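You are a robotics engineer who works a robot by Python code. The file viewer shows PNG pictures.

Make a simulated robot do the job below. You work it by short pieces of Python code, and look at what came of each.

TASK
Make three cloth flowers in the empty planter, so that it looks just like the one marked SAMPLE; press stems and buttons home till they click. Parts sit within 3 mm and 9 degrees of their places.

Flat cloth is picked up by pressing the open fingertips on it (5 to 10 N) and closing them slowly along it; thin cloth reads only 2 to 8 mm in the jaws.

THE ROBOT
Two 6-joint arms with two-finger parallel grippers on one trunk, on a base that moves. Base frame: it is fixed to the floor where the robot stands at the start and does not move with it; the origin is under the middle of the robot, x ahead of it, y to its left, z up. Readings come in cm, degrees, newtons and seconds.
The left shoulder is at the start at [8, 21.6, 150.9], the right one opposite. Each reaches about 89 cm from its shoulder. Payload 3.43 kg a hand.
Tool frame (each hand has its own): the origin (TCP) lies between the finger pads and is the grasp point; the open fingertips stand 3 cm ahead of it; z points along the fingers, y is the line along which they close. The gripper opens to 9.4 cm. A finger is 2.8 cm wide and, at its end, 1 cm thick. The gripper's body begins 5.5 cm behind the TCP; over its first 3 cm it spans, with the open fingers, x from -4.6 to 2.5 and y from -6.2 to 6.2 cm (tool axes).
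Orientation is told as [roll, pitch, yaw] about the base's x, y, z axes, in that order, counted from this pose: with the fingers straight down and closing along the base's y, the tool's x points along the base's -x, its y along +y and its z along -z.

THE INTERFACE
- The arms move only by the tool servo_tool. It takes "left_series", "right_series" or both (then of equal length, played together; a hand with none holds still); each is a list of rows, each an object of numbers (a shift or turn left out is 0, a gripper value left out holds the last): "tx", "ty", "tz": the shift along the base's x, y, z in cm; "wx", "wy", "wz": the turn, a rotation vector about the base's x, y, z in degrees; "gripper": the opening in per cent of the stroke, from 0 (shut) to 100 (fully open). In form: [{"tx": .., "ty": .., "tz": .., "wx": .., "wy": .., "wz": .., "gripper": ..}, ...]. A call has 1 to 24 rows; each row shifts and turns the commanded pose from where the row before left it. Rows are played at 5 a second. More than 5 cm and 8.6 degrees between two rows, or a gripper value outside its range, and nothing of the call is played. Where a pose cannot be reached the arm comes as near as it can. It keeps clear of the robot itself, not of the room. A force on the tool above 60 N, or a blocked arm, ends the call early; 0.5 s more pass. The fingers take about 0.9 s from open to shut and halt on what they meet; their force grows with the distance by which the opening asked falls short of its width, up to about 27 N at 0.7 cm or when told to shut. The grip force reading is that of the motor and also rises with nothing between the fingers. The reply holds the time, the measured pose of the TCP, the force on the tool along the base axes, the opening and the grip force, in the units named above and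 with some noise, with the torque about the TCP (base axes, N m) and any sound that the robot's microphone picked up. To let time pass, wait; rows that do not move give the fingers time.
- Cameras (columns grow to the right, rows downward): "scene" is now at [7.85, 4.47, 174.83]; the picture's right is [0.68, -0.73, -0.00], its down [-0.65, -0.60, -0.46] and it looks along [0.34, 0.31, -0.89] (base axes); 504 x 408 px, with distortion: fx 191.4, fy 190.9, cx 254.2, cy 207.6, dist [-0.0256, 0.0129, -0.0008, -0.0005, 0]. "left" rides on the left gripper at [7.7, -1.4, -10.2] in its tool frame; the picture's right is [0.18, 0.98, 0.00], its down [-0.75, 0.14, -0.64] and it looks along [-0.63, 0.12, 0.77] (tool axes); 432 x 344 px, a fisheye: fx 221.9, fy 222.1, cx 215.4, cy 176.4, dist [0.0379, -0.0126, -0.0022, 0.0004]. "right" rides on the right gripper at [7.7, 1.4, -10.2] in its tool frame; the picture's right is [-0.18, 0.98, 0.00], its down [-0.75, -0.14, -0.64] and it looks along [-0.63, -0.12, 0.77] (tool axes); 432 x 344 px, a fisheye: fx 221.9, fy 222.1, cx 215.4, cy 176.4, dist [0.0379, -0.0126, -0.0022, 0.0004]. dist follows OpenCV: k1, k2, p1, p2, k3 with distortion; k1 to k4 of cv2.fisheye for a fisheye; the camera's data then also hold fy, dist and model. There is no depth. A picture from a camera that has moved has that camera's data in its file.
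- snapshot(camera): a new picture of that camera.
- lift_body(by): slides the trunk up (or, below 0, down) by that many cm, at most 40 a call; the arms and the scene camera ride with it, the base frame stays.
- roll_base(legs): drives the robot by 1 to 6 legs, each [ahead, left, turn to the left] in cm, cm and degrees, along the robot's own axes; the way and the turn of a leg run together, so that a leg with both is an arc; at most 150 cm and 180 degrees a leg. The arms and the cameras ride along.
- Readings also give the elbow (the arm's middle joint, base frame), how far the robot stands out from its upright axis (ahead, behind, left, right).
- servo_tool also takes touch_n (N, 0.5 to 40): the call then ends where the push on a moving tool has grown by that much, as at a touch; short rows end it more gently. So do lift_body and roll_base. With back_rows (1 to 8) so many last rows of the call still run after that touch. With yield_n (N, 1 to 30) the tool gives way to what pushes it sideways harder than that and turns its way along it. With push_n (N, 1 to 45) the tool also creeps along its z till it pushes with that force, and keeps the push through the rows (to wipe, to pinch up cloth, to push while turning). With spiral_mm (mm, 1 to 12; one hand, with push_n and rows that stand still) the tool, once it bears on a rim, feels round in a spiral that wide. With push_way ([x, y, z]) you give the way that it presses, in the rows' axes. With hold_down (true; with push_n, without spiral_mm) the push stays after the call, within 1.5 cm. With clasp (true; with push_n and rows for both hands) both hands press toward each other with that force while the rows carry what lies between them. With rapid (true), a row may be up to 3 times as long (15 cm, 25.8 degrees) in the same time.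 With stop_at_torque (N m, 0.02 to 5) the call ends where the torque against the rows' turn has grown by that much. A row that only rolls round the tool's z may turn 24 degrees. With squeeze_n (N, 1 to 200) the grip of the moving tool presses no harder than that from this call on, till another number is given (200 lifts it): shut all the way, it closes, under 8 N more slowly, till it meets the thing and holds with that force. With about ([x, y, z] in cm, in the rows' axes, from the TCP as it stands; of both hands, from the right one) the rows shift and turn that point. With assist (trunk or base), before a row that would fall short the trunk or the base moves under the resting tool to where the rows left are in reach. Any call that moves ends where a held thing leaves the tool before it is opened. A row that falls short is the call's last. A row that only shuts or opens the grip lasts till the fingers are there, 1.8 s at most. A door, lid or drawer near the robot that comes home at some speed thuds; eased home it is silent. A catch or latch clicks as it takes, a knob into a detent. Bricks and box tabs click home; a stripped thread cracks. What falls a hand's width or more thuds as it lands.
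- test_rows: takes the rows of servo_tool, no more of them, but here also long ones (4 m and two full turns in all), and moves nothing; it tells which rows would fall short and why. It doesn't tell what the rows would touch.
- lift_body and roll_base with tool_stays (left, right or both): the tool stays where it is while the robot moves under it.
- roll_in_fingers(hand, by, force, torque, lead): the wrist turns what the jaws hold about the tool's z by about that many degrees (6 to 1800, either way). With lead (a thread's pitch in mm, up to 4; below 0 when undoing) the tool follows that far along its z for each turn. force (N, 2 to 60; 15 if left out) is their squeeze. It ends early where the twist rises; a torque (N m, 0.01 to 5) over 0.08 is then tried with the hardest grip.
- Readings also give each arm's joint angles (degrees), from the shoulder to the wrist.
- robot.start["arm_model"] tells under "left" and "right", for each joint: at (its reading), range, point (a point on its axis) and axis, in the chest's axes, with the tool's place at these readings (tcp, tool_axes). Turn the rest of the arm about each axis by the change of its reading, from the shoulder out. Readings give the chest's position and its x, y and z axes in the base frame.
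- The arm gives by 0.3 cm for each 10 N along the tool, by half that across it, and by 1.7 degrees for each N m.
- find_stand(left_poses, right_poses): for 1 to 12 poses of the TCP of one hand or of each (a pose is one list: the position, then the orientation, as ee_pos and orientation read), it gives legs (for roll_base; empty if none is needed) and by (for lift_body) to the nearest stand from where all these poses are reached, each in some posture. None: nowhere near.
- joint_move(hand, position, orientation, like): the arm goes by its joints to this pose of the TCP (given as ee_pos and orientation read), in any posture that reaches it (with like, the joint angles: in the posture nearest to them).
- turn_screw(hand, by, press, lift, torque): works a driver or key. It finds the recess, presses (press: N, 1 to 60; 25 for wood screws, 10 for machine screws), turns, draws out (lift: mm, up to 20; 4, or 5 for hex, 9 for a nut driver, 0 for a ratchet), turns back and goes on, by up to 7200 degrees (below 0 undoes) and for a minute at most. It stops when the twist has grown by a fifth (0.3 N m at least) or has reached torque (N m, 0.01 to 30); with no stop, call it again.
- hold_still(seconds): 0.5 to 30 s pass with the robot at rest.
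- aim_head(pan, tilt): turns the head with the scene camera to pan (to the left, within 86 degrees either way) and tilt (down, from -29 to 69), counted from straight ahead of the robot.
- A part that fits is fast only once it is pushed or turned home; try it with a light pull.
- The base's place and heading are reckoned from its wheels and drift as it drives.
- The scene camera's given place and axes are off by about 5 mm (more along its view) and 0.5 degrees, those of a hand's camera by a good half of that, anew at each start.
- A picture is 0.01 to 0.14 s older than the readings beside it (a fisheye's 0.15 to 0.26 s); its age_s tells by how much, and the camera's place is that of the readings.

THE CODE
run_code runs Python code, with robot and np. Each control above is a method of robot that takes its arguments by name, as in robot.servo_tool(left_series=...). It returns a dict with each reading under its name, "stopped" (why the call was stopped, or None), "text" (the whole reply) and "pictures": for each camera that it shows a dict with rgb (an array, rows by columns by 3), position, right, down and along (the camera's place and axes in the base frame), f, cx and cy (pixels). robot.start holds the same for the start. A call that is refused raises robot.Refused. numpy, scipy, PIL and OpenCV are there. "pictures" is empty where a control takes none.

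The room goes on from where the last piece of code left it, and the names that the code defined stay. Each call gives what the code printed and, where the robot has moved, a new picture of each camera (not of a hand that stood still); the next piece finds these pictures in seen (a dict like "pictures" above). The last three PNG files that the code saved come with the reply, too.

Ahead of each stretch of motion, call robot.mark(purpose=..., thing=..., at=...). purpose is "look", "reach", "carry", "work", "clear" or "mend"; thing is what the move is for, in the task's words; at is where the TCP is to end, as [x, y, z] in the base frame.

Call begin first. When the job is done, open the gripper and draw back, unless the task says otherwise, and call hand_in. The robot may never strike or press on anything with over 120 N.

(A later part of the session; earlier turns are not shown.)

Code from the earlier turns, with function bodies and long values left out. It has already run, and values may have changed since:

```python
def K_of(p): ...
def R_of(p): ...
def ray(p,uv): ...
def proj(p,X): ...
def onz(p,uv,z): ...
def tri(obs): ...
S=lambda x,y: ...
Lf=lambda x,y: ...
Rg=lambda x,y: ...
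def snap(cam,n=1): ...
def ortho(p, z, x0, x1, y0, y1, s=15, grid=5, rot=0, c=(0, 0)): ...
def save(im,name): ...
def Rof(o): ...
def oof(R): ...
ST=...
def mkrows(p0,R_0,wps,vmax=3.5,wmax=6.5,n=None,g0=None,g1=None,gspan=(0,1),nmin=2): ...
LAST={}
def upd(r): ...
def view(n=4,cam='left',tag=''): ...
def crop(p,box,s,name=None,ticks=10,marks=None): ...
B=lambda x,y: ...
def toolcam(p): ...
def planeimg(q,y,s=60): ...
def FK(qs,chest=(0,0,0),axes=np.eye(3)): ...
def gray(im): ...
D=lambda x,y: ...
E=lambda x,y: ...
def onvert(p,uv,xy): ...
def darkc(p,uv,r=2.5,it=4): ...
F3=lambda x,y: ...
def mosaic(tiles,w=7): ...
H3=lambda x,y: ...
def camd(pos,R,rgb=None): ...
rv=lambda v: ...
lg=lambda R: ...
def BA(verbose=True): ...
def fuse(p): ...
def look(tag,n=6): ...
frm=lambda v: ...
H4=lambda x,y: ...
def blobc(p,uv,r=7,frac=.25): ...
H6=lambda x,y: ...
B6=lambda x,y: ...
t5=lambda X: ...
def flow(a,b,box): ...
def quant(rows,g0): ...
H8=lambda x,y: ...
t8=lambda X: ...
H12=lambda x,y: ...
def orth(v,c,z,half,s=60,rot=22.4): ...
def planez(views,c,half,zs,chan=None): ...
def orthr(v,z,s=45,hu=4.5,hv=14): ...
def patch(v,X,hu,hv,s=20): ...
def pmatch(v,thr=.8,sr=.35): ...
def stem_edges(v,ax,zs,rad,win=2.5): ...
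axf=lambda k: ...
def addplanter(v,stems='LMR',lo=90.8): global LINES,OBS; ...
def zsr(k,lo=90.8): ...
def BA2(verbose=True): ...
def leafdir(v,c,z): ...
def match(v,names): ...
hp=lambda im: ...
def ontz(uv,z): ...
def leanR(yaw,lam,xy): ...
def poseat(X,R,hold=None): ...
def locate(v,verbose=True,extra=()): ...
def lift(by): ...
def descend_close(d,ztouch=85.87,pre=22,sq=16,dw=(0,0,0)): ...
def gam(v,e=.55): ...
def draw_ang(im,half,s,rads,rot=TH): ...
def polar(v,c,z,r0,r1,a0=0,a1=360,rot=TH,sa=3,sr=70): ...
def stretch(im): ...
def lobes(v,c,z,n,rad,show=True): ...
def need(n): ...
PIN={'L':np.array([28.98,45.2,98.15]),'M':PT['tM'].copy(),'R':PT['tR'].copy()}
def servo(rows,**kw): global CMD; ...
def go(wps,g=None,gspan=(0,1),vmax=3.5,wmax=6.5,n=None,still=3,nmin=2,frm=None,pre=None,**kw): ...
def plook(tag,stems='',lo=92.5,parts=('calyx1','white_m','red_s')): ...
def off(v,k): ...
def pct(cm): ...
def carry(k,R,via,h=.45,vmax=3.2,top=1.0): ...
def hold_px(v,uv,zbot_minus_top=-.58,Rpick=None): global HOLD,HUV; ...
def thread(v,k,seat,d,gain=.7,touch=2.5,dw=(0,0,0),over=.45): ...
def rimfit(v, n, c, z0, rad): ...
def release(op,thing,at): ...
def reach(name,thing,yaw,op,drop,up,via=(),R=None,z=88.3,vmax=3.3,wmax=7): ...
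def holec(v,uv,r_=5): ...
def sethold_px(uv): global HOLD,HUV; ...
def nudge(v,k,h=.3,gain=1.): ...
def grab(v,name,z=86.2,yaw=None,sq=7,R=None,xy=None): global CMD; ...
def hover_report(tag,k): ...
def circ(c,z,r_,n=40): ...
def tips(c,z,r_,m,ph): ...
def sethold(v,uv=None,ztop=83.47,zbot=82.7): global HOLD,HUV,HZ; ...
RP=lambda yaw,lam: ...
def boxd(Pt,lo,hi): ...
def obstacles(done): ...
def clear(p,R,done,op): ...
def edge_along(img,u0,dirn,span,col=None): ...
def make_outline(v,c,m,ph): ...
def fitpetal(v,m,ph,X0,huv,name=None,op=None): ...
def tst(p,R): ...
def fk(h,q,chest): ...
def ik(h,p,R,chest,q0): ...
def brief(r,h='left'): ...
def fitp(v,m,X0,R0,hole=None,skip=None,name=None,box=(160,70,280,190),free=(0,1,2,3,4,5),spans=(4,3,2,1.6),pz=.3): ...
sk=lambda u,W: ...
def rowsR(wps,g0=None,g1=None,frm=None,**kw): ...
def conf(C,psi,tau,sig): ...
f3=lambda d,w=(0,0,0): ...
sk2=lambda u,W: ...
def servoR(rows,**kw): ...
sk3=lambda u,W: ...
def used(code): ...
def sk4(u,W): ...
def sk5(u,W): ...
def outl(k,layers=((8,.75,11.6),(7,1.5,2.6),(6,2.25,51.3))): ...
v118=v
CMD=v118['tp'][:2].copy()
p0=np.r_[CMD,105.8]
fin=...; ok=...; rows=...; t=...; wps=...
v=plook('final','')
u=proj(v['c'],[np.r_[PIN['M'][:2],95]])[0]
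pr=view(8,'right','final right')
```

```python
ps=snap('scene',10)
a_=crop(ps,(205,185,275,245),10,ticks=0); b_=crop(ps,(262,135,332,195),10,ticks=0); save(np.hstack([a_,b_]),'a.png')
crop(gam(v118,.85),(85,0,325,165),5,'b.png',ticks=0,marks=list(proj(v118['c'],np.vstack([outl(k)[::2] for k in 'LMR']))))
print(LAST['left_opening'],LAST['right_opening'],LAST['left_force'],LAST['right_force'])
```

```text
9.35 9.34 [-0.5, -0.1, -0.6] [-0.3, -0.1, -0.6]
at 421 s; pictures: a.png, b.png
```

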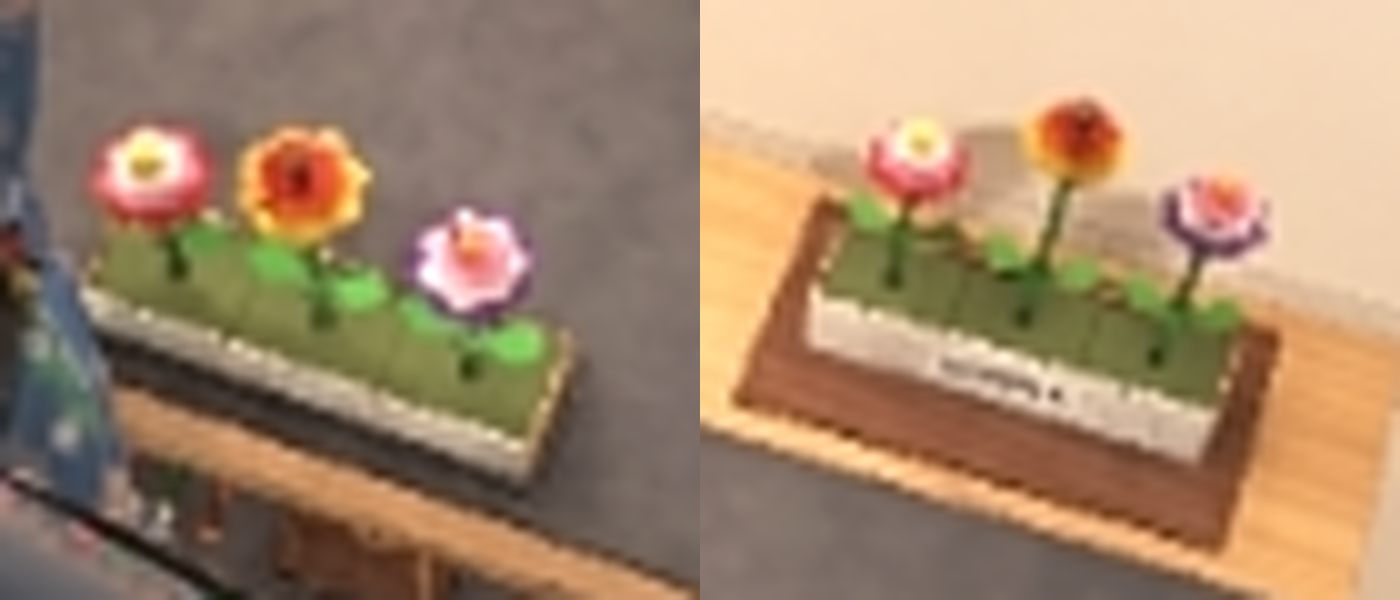

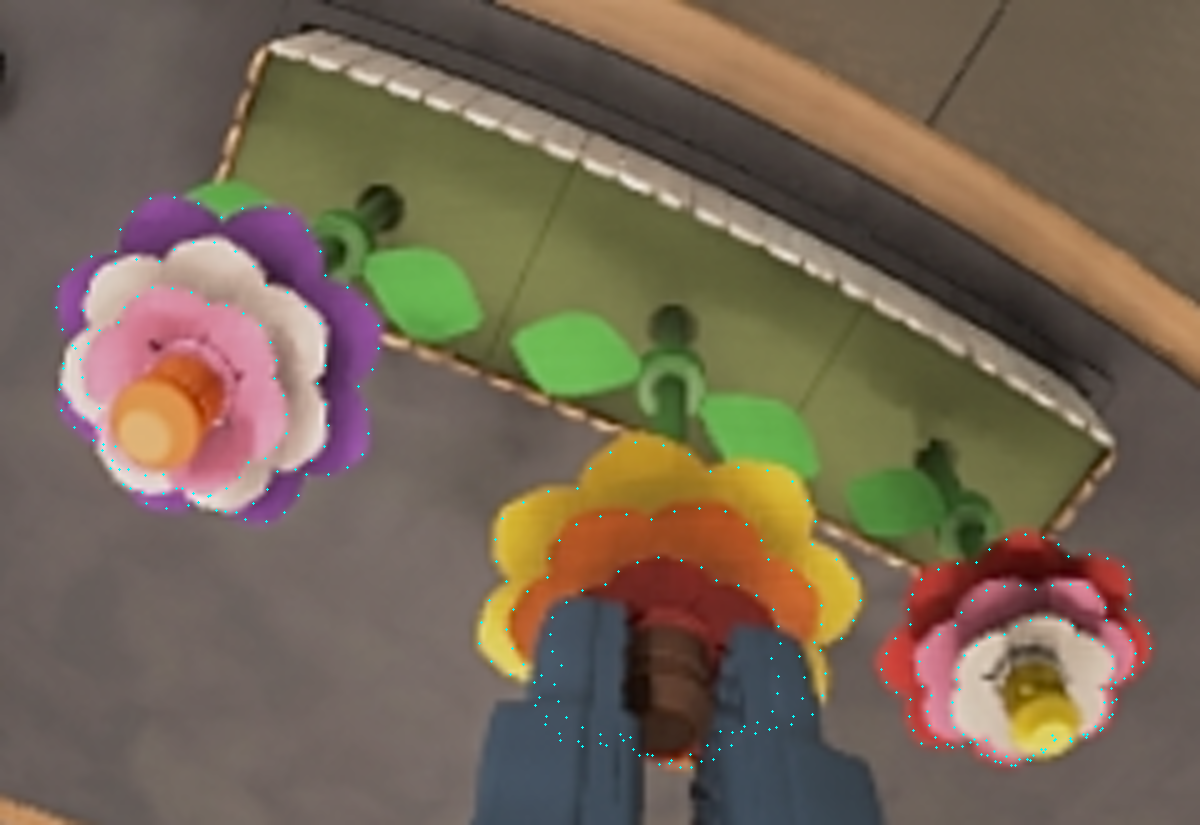

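Request:
hand_in()

```text
Handed in.
```

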